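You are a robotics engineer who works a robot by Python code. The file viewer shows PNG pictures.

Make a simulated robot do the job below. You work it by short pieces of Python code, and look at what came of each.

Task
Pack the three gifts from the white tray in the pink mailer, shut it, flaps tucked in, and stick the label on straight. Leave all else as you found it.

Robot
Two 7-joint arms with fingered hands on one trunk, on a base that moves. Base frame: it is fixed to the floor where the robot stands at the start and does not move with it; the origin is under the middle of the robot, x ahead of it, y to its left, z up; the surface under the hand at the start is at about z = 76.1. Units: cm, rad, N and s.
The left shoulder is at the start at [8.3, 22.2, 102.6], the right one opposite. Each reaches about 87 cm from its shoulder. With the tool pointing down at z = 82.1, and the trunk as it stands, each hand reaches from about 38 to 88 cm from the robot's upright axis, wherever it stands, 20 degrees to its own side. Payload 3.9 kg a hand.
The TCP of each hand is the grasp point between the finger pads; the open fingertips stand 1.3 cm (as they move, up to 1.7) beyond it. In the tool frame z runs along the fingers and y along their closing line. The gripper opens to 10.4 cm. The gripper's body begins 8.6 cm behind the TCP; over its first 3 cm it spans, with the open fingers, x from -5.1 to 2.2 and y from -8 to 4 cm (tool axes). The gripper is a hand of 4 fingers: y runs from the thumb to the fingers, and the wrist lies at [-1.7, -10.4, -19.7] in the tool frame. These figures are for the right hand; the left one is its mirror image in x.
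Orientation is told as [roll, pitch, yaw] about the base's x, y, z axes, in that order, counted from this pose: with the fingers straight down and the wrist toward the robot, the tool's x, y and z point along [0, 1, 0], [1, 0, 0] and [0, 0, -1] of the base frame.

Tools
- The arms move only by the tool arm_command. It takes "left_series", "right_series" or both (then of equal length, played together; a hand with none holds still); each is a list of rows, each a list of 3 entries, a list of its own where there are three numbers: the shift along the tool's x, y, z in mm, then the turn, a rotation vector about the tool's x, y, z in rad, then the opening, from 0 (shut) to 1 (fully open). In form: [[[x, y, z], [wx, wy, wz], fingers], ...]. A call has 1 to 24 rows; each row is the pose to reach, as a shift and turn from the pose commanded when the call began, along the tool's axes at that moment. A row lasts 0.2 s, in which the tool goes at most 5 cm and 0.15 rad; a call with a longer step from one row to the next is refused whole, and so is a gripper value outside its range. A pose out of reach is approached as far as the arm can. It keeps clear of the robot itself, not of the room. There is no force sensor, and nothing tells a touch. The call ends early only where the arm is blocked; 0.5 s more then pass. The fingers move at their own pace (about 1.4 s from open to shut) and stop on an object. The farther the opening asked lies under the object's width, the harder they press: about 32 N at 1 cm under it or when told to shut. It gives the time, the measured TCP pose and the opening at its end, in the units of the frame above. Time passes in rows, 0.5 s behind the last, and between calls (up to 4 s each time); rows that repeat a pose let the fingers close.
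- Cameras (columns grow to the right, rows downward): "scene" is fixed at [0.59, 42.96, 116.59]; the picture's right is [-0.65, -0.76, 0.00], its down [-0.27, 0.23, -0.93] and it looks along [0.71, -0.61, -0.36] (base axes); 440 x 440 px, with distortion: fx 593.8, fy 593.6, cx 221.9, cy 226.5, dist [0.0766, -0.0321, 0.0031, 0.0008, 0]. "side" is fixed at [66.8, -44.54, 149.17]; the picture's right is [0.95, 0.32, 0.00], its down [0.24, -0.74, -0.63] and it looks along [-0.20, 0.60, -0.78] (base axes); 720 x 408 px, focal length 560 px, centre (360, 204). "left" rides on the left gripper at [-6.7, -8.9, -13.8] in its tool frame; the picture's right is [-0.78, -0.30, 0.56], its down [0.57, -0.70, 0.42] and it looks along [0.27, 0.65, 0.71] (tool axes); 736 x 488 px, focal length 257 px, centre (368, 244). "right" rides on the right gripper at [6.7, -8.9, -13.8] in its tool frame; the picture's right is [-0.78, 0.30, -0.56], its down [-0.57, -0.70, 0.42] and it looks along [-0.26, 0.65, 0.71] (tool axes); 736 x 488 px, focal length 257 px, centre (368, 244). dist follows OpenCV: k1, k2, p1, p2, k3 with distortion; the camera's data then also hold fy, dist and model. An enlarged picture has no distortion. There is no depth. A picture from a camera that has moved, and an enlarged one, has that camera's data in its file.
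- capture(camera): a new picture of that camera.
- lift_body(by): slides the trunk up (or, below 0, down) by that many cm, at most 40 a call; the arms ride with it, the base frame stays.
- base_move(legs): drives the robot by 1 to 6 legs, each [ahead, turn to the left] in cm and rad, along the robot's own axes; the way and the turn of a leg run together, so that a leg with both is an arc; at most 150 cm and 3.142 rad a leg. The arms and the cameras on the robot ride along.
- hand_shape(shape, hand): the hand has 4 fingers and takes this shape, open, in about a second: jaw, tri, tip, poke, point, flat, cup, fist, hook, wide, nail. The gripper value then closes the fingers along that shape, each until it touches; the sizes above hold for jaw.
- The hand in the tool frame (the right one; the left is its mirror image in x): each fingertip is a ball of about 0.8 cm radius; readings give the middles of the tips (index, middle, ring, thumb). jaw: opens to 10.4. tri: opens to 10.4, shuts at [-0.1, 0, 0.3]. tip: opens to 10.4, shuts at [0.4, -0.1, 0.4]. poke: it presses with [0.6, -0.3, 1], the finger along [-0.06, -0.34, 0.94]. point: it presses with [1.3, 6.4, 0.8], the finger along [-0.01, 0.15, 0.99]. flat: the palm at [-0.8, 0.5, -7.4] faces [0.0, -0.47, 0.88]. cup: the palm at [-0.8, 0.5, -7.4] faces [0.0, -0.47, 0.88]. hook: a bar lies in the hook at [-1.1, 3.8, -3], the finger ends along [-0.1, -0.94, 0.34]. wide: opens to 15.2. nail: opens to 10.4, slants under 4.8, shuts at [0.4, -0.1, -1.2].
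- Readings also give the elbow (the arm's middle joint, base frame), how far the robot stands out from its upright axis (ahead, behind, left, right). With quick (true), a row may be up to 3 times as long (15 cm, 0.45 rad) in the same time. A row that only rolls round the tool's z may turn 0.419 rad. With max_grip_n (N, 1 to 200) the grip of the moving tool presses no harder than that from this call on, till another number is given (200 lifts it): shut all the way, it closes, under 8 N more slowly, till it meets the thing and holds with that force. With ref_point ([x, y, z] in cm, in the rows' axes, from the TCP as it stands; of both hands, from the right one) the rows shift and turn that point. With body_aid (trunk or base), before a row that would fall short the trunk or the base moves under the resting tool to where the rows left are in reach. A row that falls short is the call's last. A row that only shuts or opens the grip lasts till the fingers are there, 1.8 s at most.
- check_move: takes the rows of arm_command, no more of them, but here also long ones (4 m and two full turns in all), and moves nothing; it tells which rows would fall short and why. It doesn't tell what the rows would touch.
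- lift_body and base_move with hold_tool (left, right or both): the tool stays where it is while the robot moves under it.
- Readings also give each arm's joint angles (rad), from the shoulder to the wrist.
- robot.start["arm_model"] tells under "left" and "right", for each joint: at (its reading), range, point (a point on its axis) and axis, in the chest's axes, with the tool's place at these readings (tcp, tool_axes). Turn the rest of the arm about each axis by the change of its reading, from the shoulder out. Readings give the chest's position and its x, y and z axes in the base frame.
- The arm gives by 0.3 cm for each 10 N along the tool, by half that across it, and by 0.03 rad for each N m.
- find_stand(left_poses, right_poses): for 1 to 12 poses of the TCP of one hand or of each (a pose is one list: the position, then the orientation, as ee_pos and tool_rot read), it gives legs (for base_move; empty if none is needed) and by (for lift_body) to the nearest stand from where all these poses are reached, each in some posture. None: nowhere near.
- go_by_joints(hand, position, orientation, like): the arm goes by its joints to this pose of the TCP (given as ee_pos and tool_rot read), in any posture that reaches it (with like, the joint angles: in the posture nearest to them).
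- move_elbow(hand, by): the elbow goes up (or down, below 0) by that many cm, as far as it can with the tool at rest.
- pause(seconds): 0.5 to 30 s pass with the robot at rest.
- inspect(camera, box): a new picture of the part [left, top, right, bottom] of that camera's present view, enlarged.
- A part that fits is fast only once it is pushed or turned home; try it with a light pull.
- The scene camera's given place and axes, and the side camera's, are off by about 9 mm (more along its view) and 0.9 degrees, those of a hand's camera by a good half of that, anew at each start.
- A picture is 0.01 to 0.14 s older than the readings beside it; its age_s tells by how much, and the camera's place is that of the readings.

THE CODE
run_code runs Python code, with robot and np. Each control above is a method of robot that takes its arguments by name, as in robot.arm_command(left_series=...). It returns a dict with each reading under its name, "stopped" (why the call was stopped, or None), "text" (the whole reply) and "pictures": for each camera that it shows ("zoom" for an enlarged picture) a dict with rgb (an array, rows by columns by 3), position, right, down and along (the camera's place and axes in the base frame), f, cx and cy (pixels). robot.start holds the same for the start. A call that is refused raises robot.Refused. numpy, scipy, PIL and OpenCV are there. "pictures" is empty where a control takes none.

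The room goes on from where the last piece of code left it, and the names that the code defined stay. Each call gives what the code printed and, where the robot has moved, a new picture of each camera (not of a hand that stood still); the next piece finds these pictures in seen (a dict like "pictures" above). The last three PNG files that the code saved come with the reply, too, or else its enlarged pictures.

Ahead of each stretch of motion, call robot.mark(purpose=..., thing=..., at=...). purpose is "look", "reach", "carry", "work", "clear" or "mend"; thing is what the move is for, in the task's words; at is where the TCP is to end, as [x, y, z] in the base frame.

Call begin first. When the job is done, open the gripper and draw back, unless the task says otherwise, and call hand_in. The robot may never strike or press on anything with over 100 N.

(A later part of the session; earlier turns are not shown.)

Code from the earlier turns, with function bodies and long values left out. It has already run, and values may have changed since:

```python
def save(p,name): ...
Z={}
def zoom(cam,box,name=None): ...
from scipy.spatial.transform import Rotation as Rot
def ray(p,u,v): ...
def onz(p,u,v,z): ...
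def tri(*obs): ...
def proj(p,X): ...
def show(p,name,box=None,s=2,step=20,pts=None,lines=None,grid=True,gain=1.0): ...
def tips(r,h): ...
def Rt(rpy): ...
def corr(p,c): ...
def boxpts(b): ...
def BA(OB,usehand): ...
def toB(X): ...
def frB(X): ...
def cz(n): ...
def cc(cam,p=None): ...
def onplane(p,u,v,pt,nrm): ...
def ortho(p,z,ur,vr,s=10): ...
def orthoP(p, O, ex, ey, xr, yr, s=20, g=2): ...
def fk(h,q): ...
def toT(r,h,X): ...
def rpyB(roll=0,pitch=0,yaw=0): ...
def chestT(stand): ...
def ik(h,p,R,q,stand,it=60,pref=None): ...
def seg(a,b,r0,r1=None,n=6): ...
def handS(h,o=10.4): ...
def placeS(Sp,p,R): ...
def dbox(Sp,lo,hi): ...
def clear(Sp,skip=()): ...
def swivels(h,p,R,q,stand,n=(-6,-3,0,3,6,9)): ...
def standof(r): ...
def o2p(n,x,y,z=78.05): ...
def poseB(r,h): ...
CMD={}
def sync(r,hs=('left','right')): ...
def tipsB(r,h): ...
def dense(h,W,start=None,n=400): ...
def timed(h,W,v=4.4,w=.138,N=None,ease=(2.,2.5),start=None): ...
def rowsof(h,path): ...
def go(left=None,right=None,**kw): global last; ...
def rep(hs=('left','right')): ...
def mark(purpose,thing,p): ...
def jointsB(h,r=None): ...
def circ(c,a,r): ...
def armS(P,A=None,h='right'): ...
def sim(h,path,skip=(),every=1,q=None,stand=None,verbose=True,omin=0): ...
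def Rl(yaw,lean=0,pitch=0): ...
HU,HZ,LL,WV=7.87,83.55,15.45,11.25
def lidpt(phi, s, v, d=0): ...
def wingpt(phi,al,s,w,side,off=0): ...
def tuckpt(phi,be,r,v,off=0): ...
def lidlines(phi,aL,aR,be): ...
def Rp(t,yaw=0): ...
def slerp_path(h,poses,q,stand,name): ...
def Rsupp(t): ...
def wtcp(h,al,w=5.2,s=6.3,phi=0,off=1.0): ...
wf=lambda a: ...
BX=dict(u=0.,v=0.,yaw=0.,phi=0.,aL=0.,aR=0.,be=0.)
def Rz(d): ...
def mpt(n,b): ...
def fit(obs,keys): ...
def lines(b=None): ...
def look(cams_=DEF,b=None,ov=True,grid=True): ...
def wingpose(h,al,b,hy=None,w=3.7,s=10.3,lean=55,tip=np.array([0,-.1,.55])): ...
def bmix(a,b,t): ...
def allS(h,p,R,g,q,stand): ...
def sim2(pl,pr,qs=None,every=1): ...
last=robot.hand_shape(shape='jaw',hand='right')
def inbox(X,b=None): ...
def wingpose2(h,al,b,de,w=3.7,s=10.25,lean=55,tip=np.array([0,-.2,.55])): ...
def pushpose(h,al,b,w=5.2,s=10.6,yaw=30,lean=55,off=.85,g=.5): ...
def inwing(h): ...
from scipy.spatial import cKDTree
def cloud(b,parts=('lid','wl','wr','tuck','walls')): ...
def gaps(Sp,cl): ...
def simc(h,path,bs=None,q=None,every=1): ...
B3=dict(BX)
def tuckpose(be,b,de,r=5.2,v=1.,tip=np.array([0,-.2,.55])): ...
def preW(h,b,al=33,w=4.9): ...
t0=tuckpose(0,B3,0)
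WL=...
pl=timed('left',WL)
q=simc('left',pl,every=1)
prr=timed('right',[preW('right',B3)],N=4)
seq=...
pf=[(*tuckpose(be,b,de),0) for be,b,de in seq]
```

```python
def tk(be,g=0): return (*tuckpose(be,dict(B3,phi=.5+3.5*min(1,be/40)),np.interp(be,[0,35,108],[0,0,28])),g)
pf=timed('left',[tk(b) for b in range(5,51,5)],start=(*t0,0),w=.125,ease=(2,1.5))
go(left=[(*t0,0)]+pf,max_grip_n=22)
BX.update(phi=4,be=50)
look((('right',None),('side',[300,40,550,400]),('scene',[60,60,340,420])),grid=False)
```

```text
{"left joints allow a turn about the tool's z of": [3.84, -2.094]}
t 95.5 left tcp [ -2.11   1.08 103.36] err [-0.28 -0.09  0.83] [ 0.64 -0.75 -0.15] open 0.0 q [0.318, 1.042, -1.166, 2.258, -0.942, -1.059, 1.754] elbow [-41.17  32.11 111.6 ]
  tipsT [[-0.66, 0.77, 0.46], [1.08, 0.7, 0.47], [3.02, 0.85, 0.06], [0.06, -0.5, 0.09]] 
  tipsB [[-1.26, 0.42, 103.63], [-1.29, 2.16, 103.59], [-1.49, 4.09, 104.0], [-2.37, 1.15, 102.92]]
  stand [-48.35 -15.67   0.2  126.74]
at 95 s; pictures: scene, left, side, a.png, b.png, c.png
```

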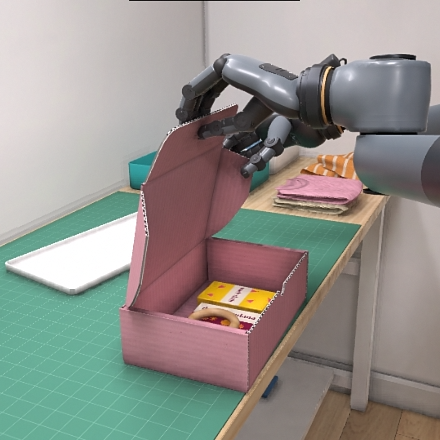

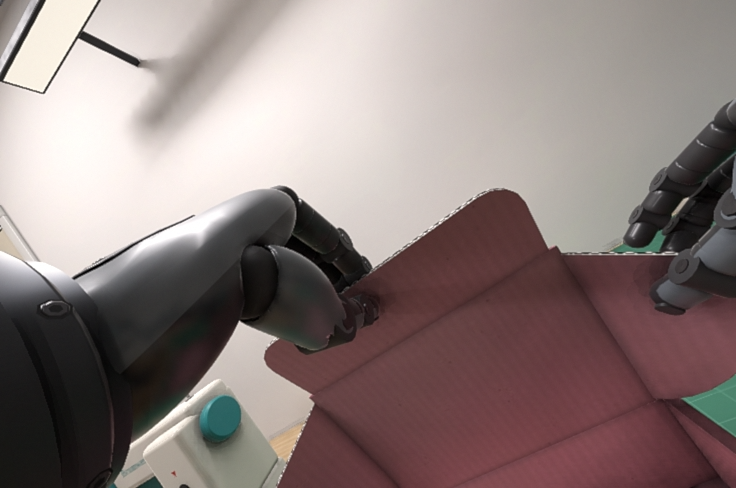

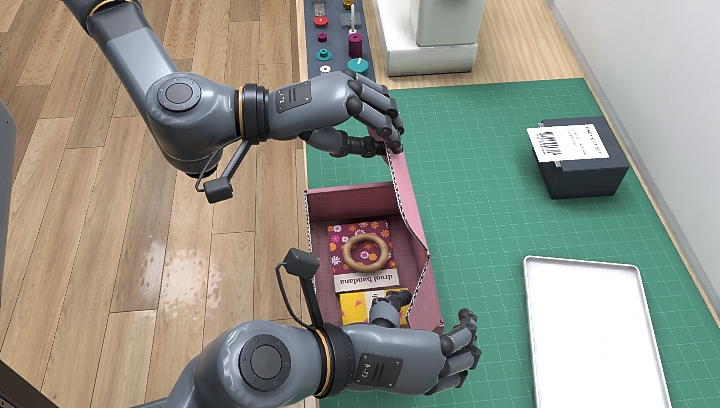

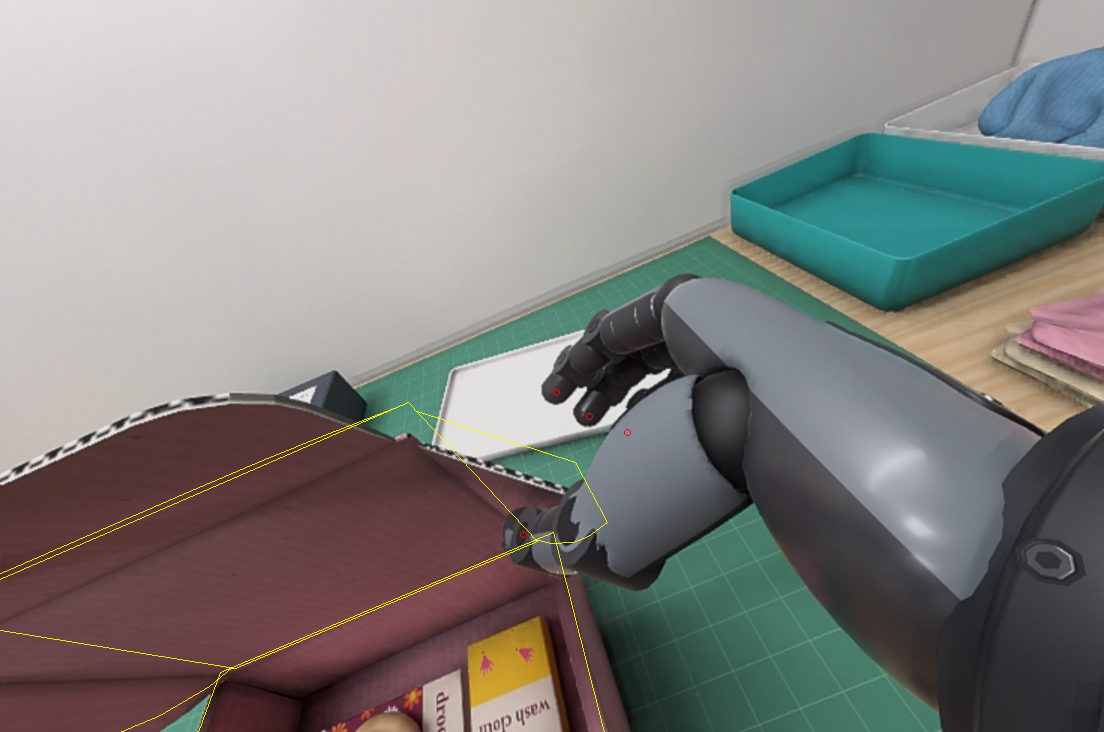

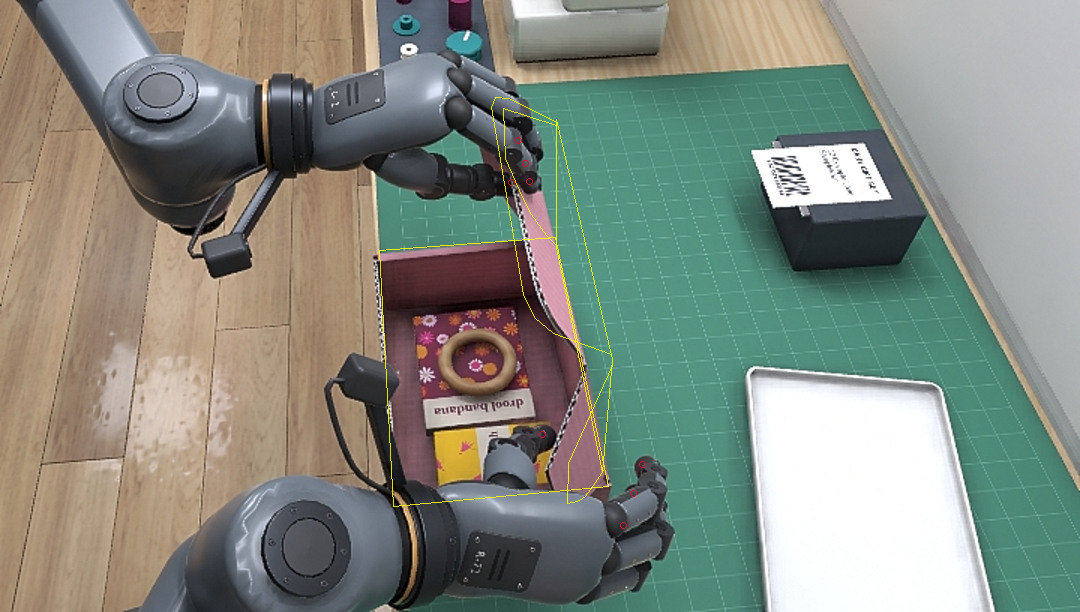

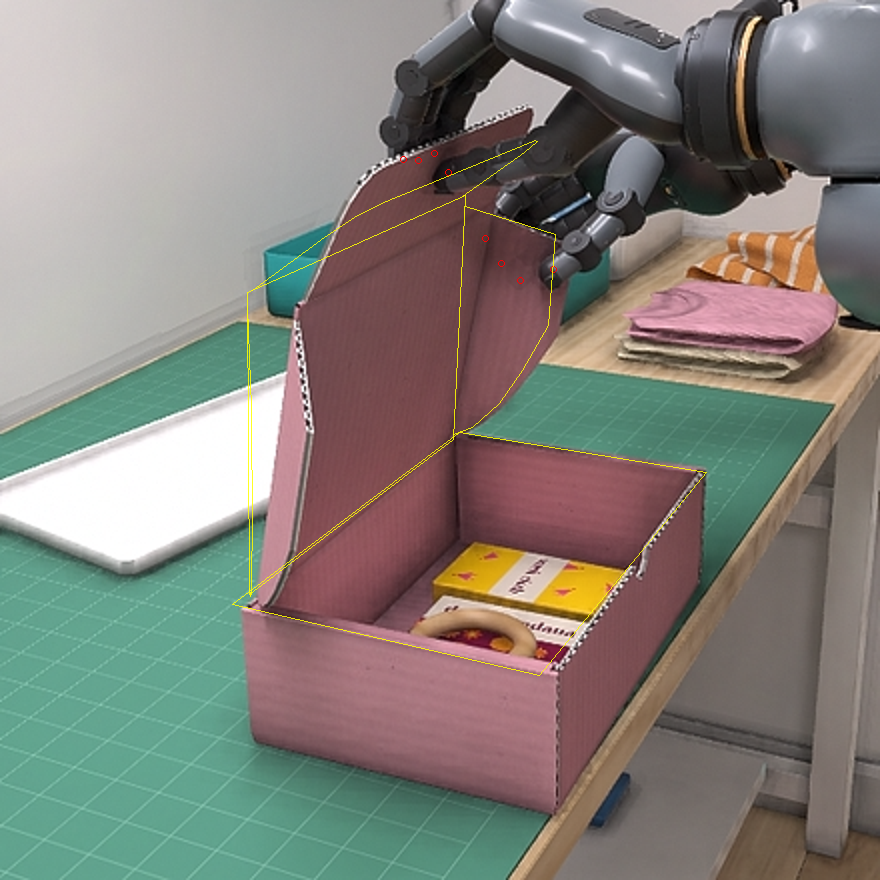

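```python
ps=Z['Lside'];pr_r=Z['Lright'];sc=Z['Lscene'];lf=cc('left')
obs=[(ps,n,u/1.5,v/1.5) for n,u,v in[('FLt',373,255),('CR',586,365),('WR',550,469),('BRt',611,490)]]
obs+=[(sc,n,u/2,v/2) for n,u,v in[('FLb',555,813),('FLt',556,672),('BLb',254,741),('BLt',241,608),('FRt',705,471),('FRb',701,578),('CL',297,305),('WL',311,431),('TL',375,168),('TR',522,106)]]
obs+=[(lf,'CR',557,248),(lf,'CL',310,398),(pr_r,'CR',403/1.5,436/1.5)]
fit(obs,['u','v','yaw','phi','aL','aR','pitch','be'])
def intuck(h):
    t=tipsB(last,h);f=lambda r,v,o:inbox(tuckpt(BX['phi'],BX['be'],r,v,o));O=f(0,0,0);M=np.array([f(1,0,0)-O,f(0,1,0)-O,f(0,0,1)-O]).T
    print(h,'r,v,n',((t-O)@M).round(2).tolist(),'normal in tool',M[:,2]@poseB(last,h)[1])
intuck('left')
look((('scene',[120,80,260,220]),('side',[300,40,550,400]),('scene',[60,60,340,420])),grid=False)
```

```text
{'u': -4.38, 'v': 0.05, 'yaw': 1.95, 'phi': 11.39, 'aL': 39.42, 'aR': 35.78, 'be': 15.51, 'pitch': 0.41} res [-0.02 -0.1   0.02 -0.11 -0.03  0.08 -0.02 -0.42  0.03  0.03 -0.    0.01 -0.07 -0.    0.05  0.04 -0.02 -0.17 -0.06  0.18 -0.12 -0.03  0.   -0.01  0.14 -0.29
  0.08 -0.07  0.1  -0.17  0.03 -0.03  0.2   0.01]
left r,v,n [[5.22, 0.25, 0.54], [5.17, 2.0, 0.55], [5.6, 3.94, 0.6], [5.07, 1.02, -0.75]] normal in tool [0.04 0.92 0.38]
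at 95 s; pictures: a.png, b.png, c.png
```

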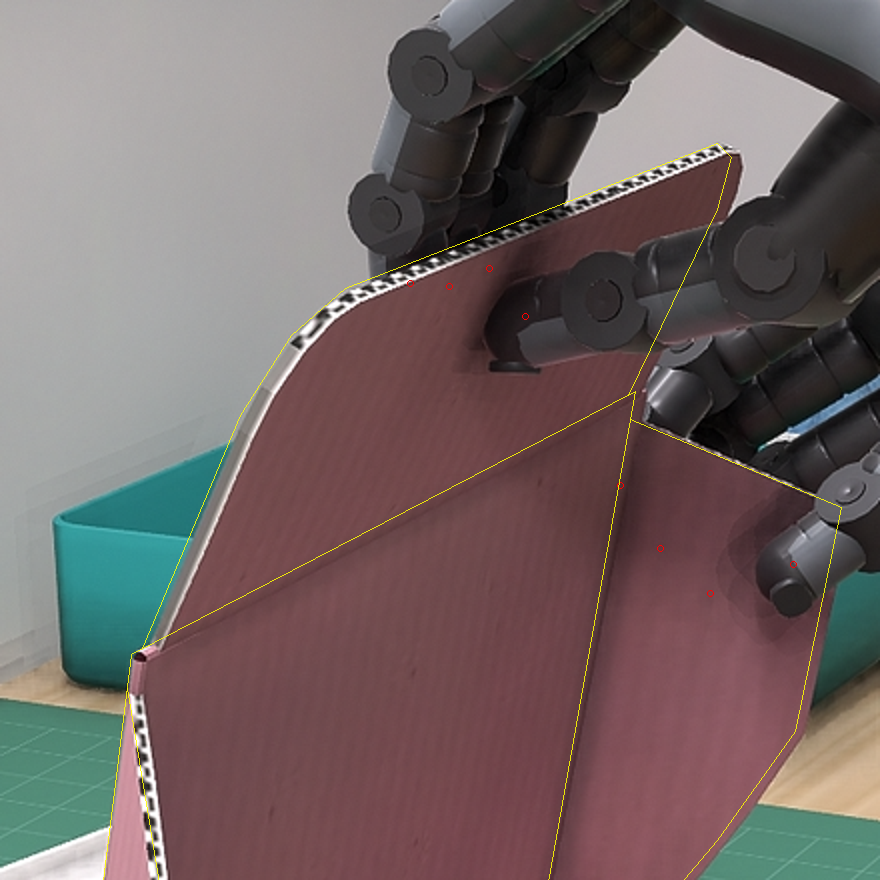

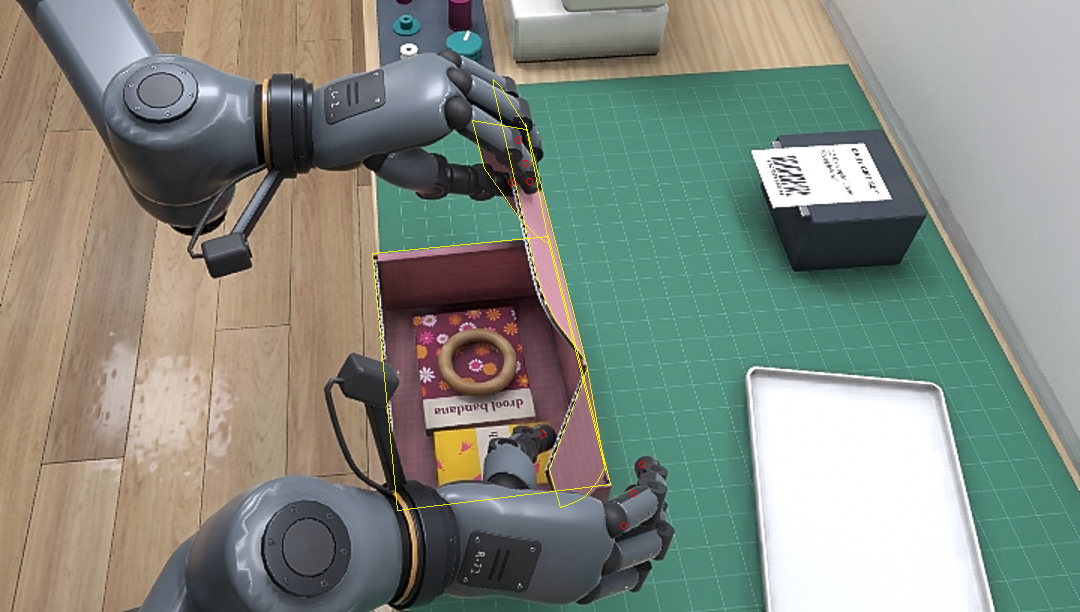

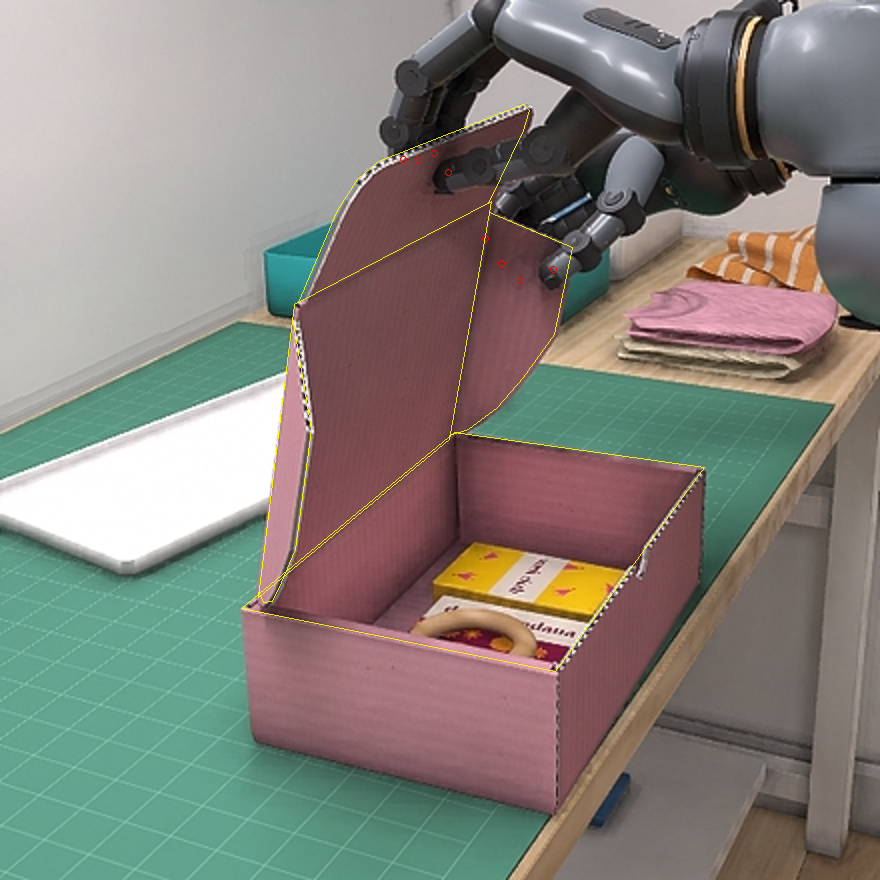

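```python
B4=dict(BX,u=.3,v=0.,yaw=0.,phi=0.,pitch=0.,be=0.,aL=37.,aR=36.)
def tk0(b,dz): p,R=tuckpose(0,b,0,r=5.0);return (p+[0,0,dz],R,0)
WL=[tk(30),(tk(12)[0]+[0,0,.15],*tk(12)[1:]),tk0(dict(B4,u=-3.6),.65),tk0(dict(B4,u=-1),.7),tk0(dict(B4,u=.45),.55),tk0(B4,0)]
pl=timed('left',WL,v=1.3,w=.13,ease=(1.5,2));print(len(pl),[tuple(p[[0,2]].round(1)) for p,_,_ in pl])
r0=CMD['right'];r1=preW('right',B4,al=36)
prr=[]
for p,R,g in pl:
    t=np.clip((p[0]-2.2)/(pl[-1][0][0]-2.2),0,1)
    prr.append((r0[0]+(r1[0]-r0[0])*t,(Rot.from_matrix(r0[1])*Rot.from_rotvec(t*(Rot.from_matrix(r0[1]).inv()*Rot.from_matrix(r1[1])).as_rotvec())).as_matrix(),.5))
mark('mend','pink mailer',pl[-1][0])
go(left=pl,right=prr)
BX.update(B4)
look((('right',None),('side',[300,40,550,400]),('scene',[40,60,320,420])),grid=False)
```

```text
13 [(np.float64(-1.6), np.float64(102.8)), (np.float64(-0.8), np.float64(103.5)), (np.float64(0.0), np.float64(104.0)), (np.float64(0.8), np.float64(104.3)), (np.float64(1.5), np.float64(104.6)), (np.float64(2.4), np.float64(104.9)), (np.float64(3.1), np.float64(105.0)), (np.float64(4.3), np.float64(105.2)), (np.float64(5.5), np.float64(105.2)), (np.float64(6.7), np.float64(105.2)), (np.float64(7.9), np.float64(105.2)), (np.float64(8.5), np.float64(104.8)), (np.float64(8.4), np.float64(104.6))]
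{"left joints allow a turn about the tool's z of": [3.665, -2.094], "right joints allow a turn about the tool's z of": [1.745, -1.047]}
t 98.4 left tcp [  8.62   1.1  104.48] err [ 0.25  0.1  -0.07] [ 0.11 -0.11 -0.05] open 0.0 q [0.944, 0.836, -0.993, 2.002, 0.686, -1.361, 1.075] elbow [-25.35  27.74 117.98]
  tipsT [[-0.72, 0.79, 0.27], [1.1, 0.55, 0.44], [3.03, 0.71, 0.06], [0.04, -0.61, 0.2]] 
  tipsB [[9.41, 0.38, 104.21], [9.17, 2.2, 104.04], [9.33, 4.13, 104.43], [8.01, 1.15, 104.28]]
t 98.4 right tcp [  5.31 -15.62  94.43] err [ 0.12  0.08 -0.04] [0.05 0.25 0.02] open 4.95 q [-0.066, 0.614, -0.761, 2.072, -0.585, -0.955, 2.365] elbow [-33.93 -50.9  101.63]
  tipsT [[0.96, 3.22, 0.42], [-1.19, 3.28, 0.46], [-3.26, 3.46, -0.03], [0.13, -3.41, 0.29]] 
  tipsB [[8.44, -16.79, 94.96], [7.78, -17.79, 93.18], [6.98, -19.18, 91.77], [2.73, -13.36, 94.38]]
  stand [-48.1  -15.67   0.2  126.76]
at 98 s; pictures: scene, right, left, side, a.png, b.png, c.png
```

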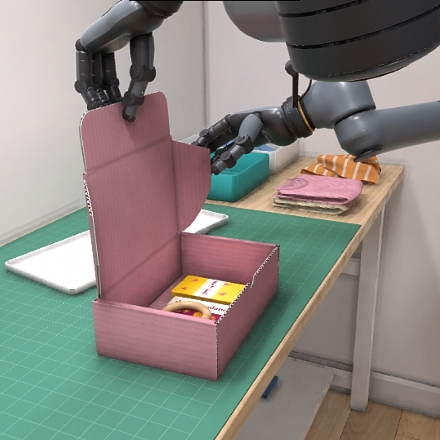

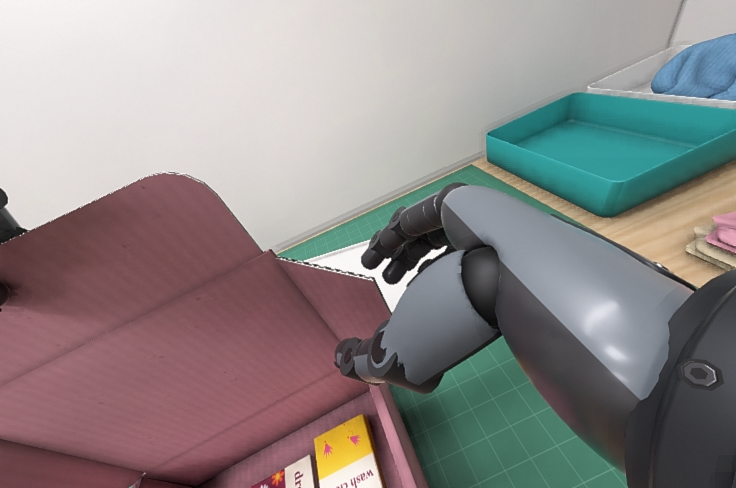

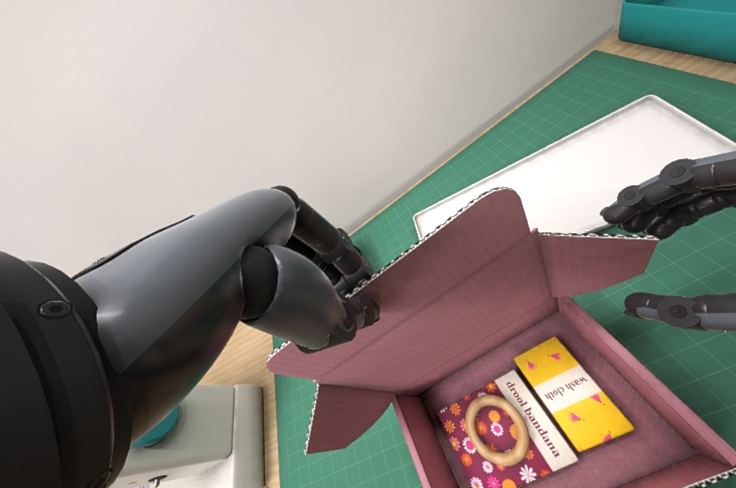

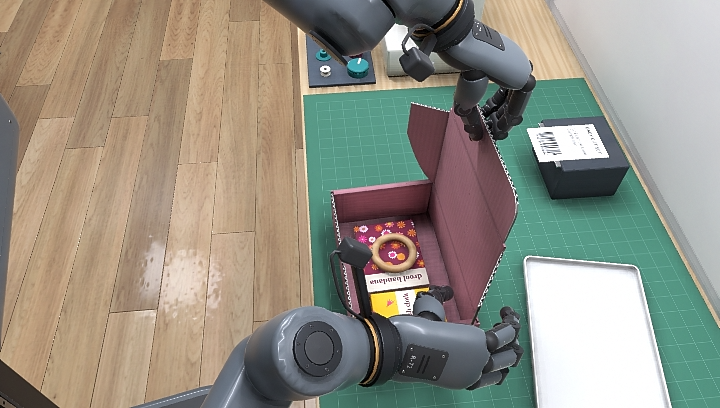

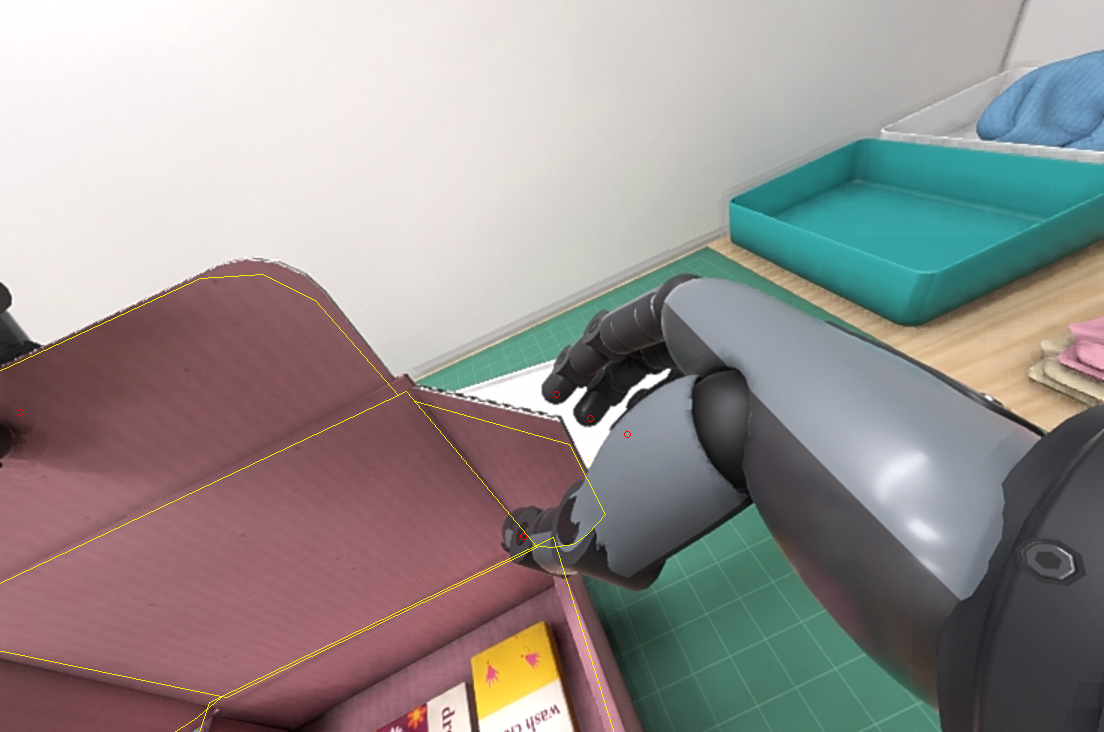

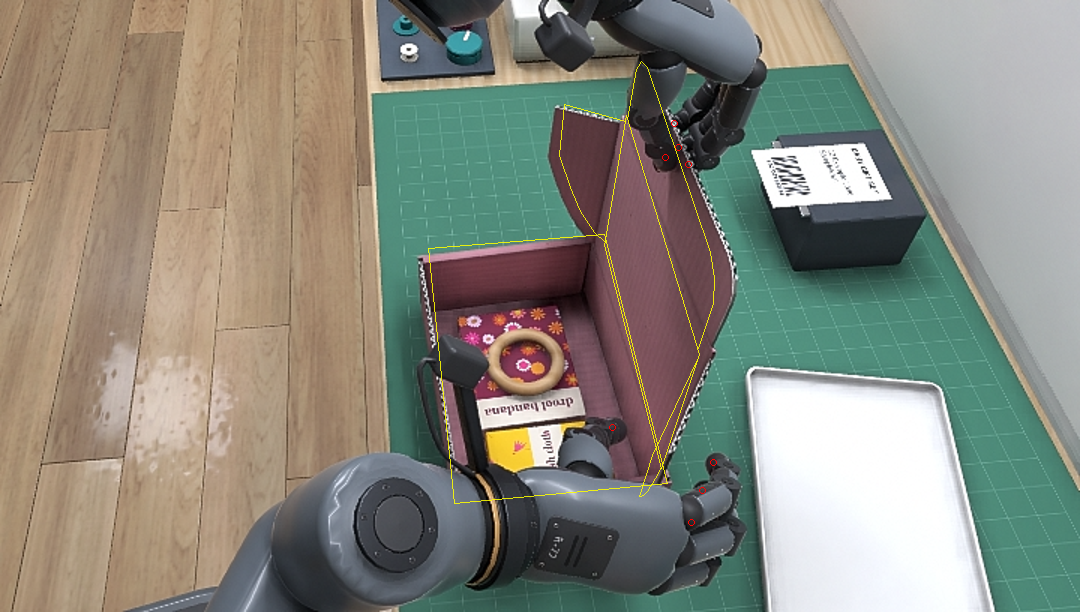

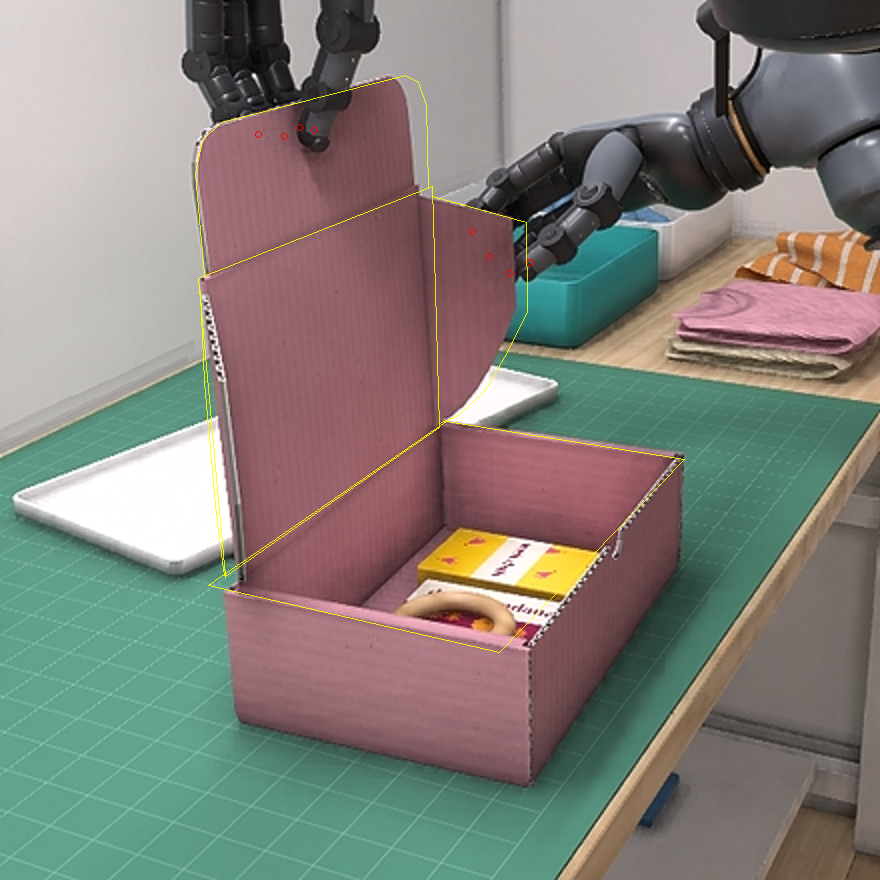

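```python
ps=Z['Lside'];pr_r=Z['Lright'];sc=Z['Lscene']
obs=[(ps,n,u/1.5,v/1.5) for n,u,v in[('FLt',418,257),('BLt',594,237),('CR',713,350),('WL',555,107)]]
obs+=[(sc,n,u/2,v/2) for n,u,v in[('FLb',530,786),('FLt',528,650),('BLb',239,722),('BLt',225,591),('FRt',684,455),('FRb',679,566),('CL',201,278),('WL',220,378),('CR',417,186),('WR',513,221)]]
fit(obs,['u','v','yaw','phi','aL','aR','pitch'])
B5=dict(BX,phi=0.,pitch=0.,be=0.,aL=37.,aR=36.)
p,R,_=CMD['left'];l1=preW('left',B5,al=36,w=4.7)
WL=[(p+[-.6,0,.3],R,.4),(p+[-.5,2,4.5],Rl(3,-5),.48),(np.array([5,15,104]),Rl(20,-33),.5),(l1[0]+[0,.3,3.5],l1[1],.5),l1]
pl=timed('left',WL);simc('left',pl,[B5]*len(pl))
prr=timed('right',[preW('right',B5,al=36,w=4.7)],N=3)
mark('reach','wings of the mailer',l1[0])
go(left=pl,right=[CMD['right']]*5+prr)
BX.update(B5)
look((('right',None),('side',[300,40,550,400]),('scene',[40,60,320,420])),grid=False)
```

```text
{'u': -0.04, 'v': -0.38, 'yaw': 3.14, 'phi': -2.75, 'aL': 38.16, 'aR': 38.85, 'be': 0.0, 'pitch': -0.06} res [ 0.01 -0.04 -0.13 -0.14  0.08  0.1   0.07 -0.09 -0.04  0.06 -0.01 -0.02 -0.11 -0.11  0.02 -0.02 -0.03 -0.    0.06 -0.06  0.07  0.06  0.1   0.11 -0.01 -0.04
  0.04 -0.12]
0 [  8.29   1.   104.55] g0.04 e0.0 [ 0.94  0.84 -0.99  2.02  0.69 -1.37  1.08] elb [-26.  28. 118.] {'lid': 4.3, 'wl': 8.8, 'wr': 11.9, 'tuck': -0.6, 'walls': 19.8} arm 16.2 zmin 103.4
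1 [  8.06   1.   104.57] g0.15 e0.0 [ 0.94  0.84 -0.99  2.03  0.69 -1.37  1.09] elb [-26.  28. 118.] {'lid': 4.4, 'wl': 8.8, 'wr': 11.9, 'tuck': 0.2, 'walls': 19.9} arm 16.4 zmin 103.4
2 [  7.84   1.   104.67] g0.30 e0.0 [ 0.94  0.85 -0.99  2.04  0.69 -1.38  1.09] elb [-26.  28. 118.] {'lid': 4.8, 'wl': 9.0, 'wr': 11.9, 'tuck': 1.2, 'walls': 20.0} arm 16.6 zmin 103.5
3 [  7.79   1.32 105.88] g0.43 e0.0 [ 0.94  0.86 -0.96  2.05  0.72 -1.39  1.09] elb [-26.  28. 118.] {'lid': 6.2, 'wl': 9.7, 'wr': 12.9, 'tuck': 1.9, 'walls': 21.3} arm 17.6 zmin 104.7
4 [  7.86   3.35 109.04] g0.48 e0.0 [ 0.92  0.93 -0.85  2.08  0.82 -1.38  1.1 ] elb [-27.  30. 119.] {'lid': 9.2, 'wl': 10.9, 'wr': 16.5, 'tuck': 3.2, 'walls': 24.4} arm 20.0 zmin 107.7
5 [  7.37   6.72 108.36] g0.49 e0.0 [ 0.79  1.03 -0.75  2.11  0.86 -1.26  1.13] elb [-31.  32. 119.] {'lid': 8.2, 'wl': 8.9, 'wr': 19.1, 'tuck': 2.8, 'walls': 23.4} arm 19.5 zmin 106.8
6 [  6.55  10.23 107.14] g0.50 e0.0 [ 0.64  1.12 -0.65  2.13  0.9  -1.13  1.16] elb [-35.  34. 118.] {'lid': 6.8, 'wl': 7.4, 'wr': 21.9, 'tuck': 2.3, 'walls': 21.8} arm 19.3 zmin 105.2
7 [  5.69  13.23 105.68] g0.50 e0.0 [ 0.48  1.19 -0.56  2.14  0.93 -0.98  1.19] elb [-39.  35. 118.] {'lid': 6.1, 'wl': 6.6, 'wr': 24.1, 'tuck': 2.5, 'walls': 20.3} arm 19.6 zmin 103.4
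8 [  5.04  14.95 104.15] g0.50 e0.0 [ 0.34  1.21 -0.49  2.14  0.9  -0.84  1.26] elb [-42.  35. 117.] {'lid': 5.7, 'wl': 6.2, 'wr': 25.2, 'tuck': 3.5, 'walls': 19.0} arm 19.9 zmin 101.6
9 [  4.72  15.26 102.96] g0.50 e0.0 [ 0.21  1.18 -0.45  2.15  0.77 -0.75  1.38] elb [-44.  34. 116.] {'lid': 5.3, 'wl': 5.4, 'wr': 25.1, 'tuck': 4.0, 'walls': 17.7} arm 20.0 zmin 100.1
10 [  4.48  15.45 101.99] g0.50 e0.0 [ 0.1   1.1  -0.41  2.15  0.63 -0.68  1.49] elb [-46.  33. 113.] {'lid': 5.1, 'wl': 4.7, 'wr': 24.9, 'tuck': 4.5, 'walls': 16.7} arm 19.9 zmin 98.9
11 [  4.26  15.6  100.8 ] g0.50 e0.0 [ 0.    0.99 -0.37  2.14  0.47 -0.63  1.59] elb [-48.  31. 110.] {'lid': 5.0, 'wl': 3.8, 'wr': 24.7, 'tuck': 4.9, 'walls': 15.4} arm 19.0 zmin 97.5
12 [ 4.1  15.71 97.91] g0.50 e0.0 [-0.08  0.84 -0.37  2.08  0.32 -0.56  1.64] elb [-49.  28. 106.] {'lid': 4.9, 'wl': 2.1, 'wr': 24.5, 'tuck': 5.2, 'walls': 12.7} arm 17.4 zmin 94.4
13 [ 4.1  15.5  95.33] g0.50 e0.0 [-0.09  0.79 -0.39  2.02  0.28 -0.51  1.62] elb [-49.  27. 105.] {'lid': 4.7, 'wl': 1.7, 'wr': 24.2, 'tuck': 5.8, 'walls': 10.4} arm 16.3 zmin 91.8
14 [ 4.1  15.41 94.47] g0.50 e0.0 [-0.09  0.77 -0.4   2.    0.26 -0.49  1.62] elb [-49.  27. 105.] {'lid': 4.6, 'wl': 1.7, 'wr': 24.2, 'tuck': 6.2, 'walls': 9.7} arm 16.0 zmin 91.0
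{"left joints allow a turn about the tool's z of": [6.283, -2.269], "right joints allow a turn about the tool's z of": [1.92, -0.698]}
t 102.3 left tcp [ 4.18 15.39 94.2 ] err [ 0.07 -0.02 -0.27] [ 0.07  0.28 -0.06] open 5.04 q [-0.091, 0.747, -0.391, 1.99, 0.279, -0.503, 1.576] elbow [-49.18  26.31 104.71]
  tipsT [[-1.07, 3.33, 0.44], [1.07, 3.36, 0.38], [3.15, 3.44, -0.04], [-0.02, -3.43, 0.3]] 
  tipsB [[7.38, 16.73, 94.81], [6.59, 17.74, 93.1], [5.67, 18.98, 91.64], [1.67, 13.02, 94.05]]
t 102.3 right tcp [  6.14 -15.41  94.42] err [ 0.33  0.2  -0.05] [-0.25  0.03 -0.03] open 4.95 q [-0.04, 0.658, -0.761, 2.063, -0.534, -0.901, 2.353] elbow [-32.59 -51.83 102.72]
  tipsT [[0.96, 3.22, 0.42], [-1.19, 3.28, 0.46], [-3.26, 3.46, -0.03], [0.13, -3.41, 0.29]] 
  tipsB [[9.33, -16.41, 94.97], [8.72, -17.46, 93.19], [8.01, -18.9, 91.78], [3.44, -13.3, 94.35]]
  stand [-48.05 -15.69   0.2  126.95]
at 102 s; pictures: scene, right, left, side, a.png, b.png, c.png
```

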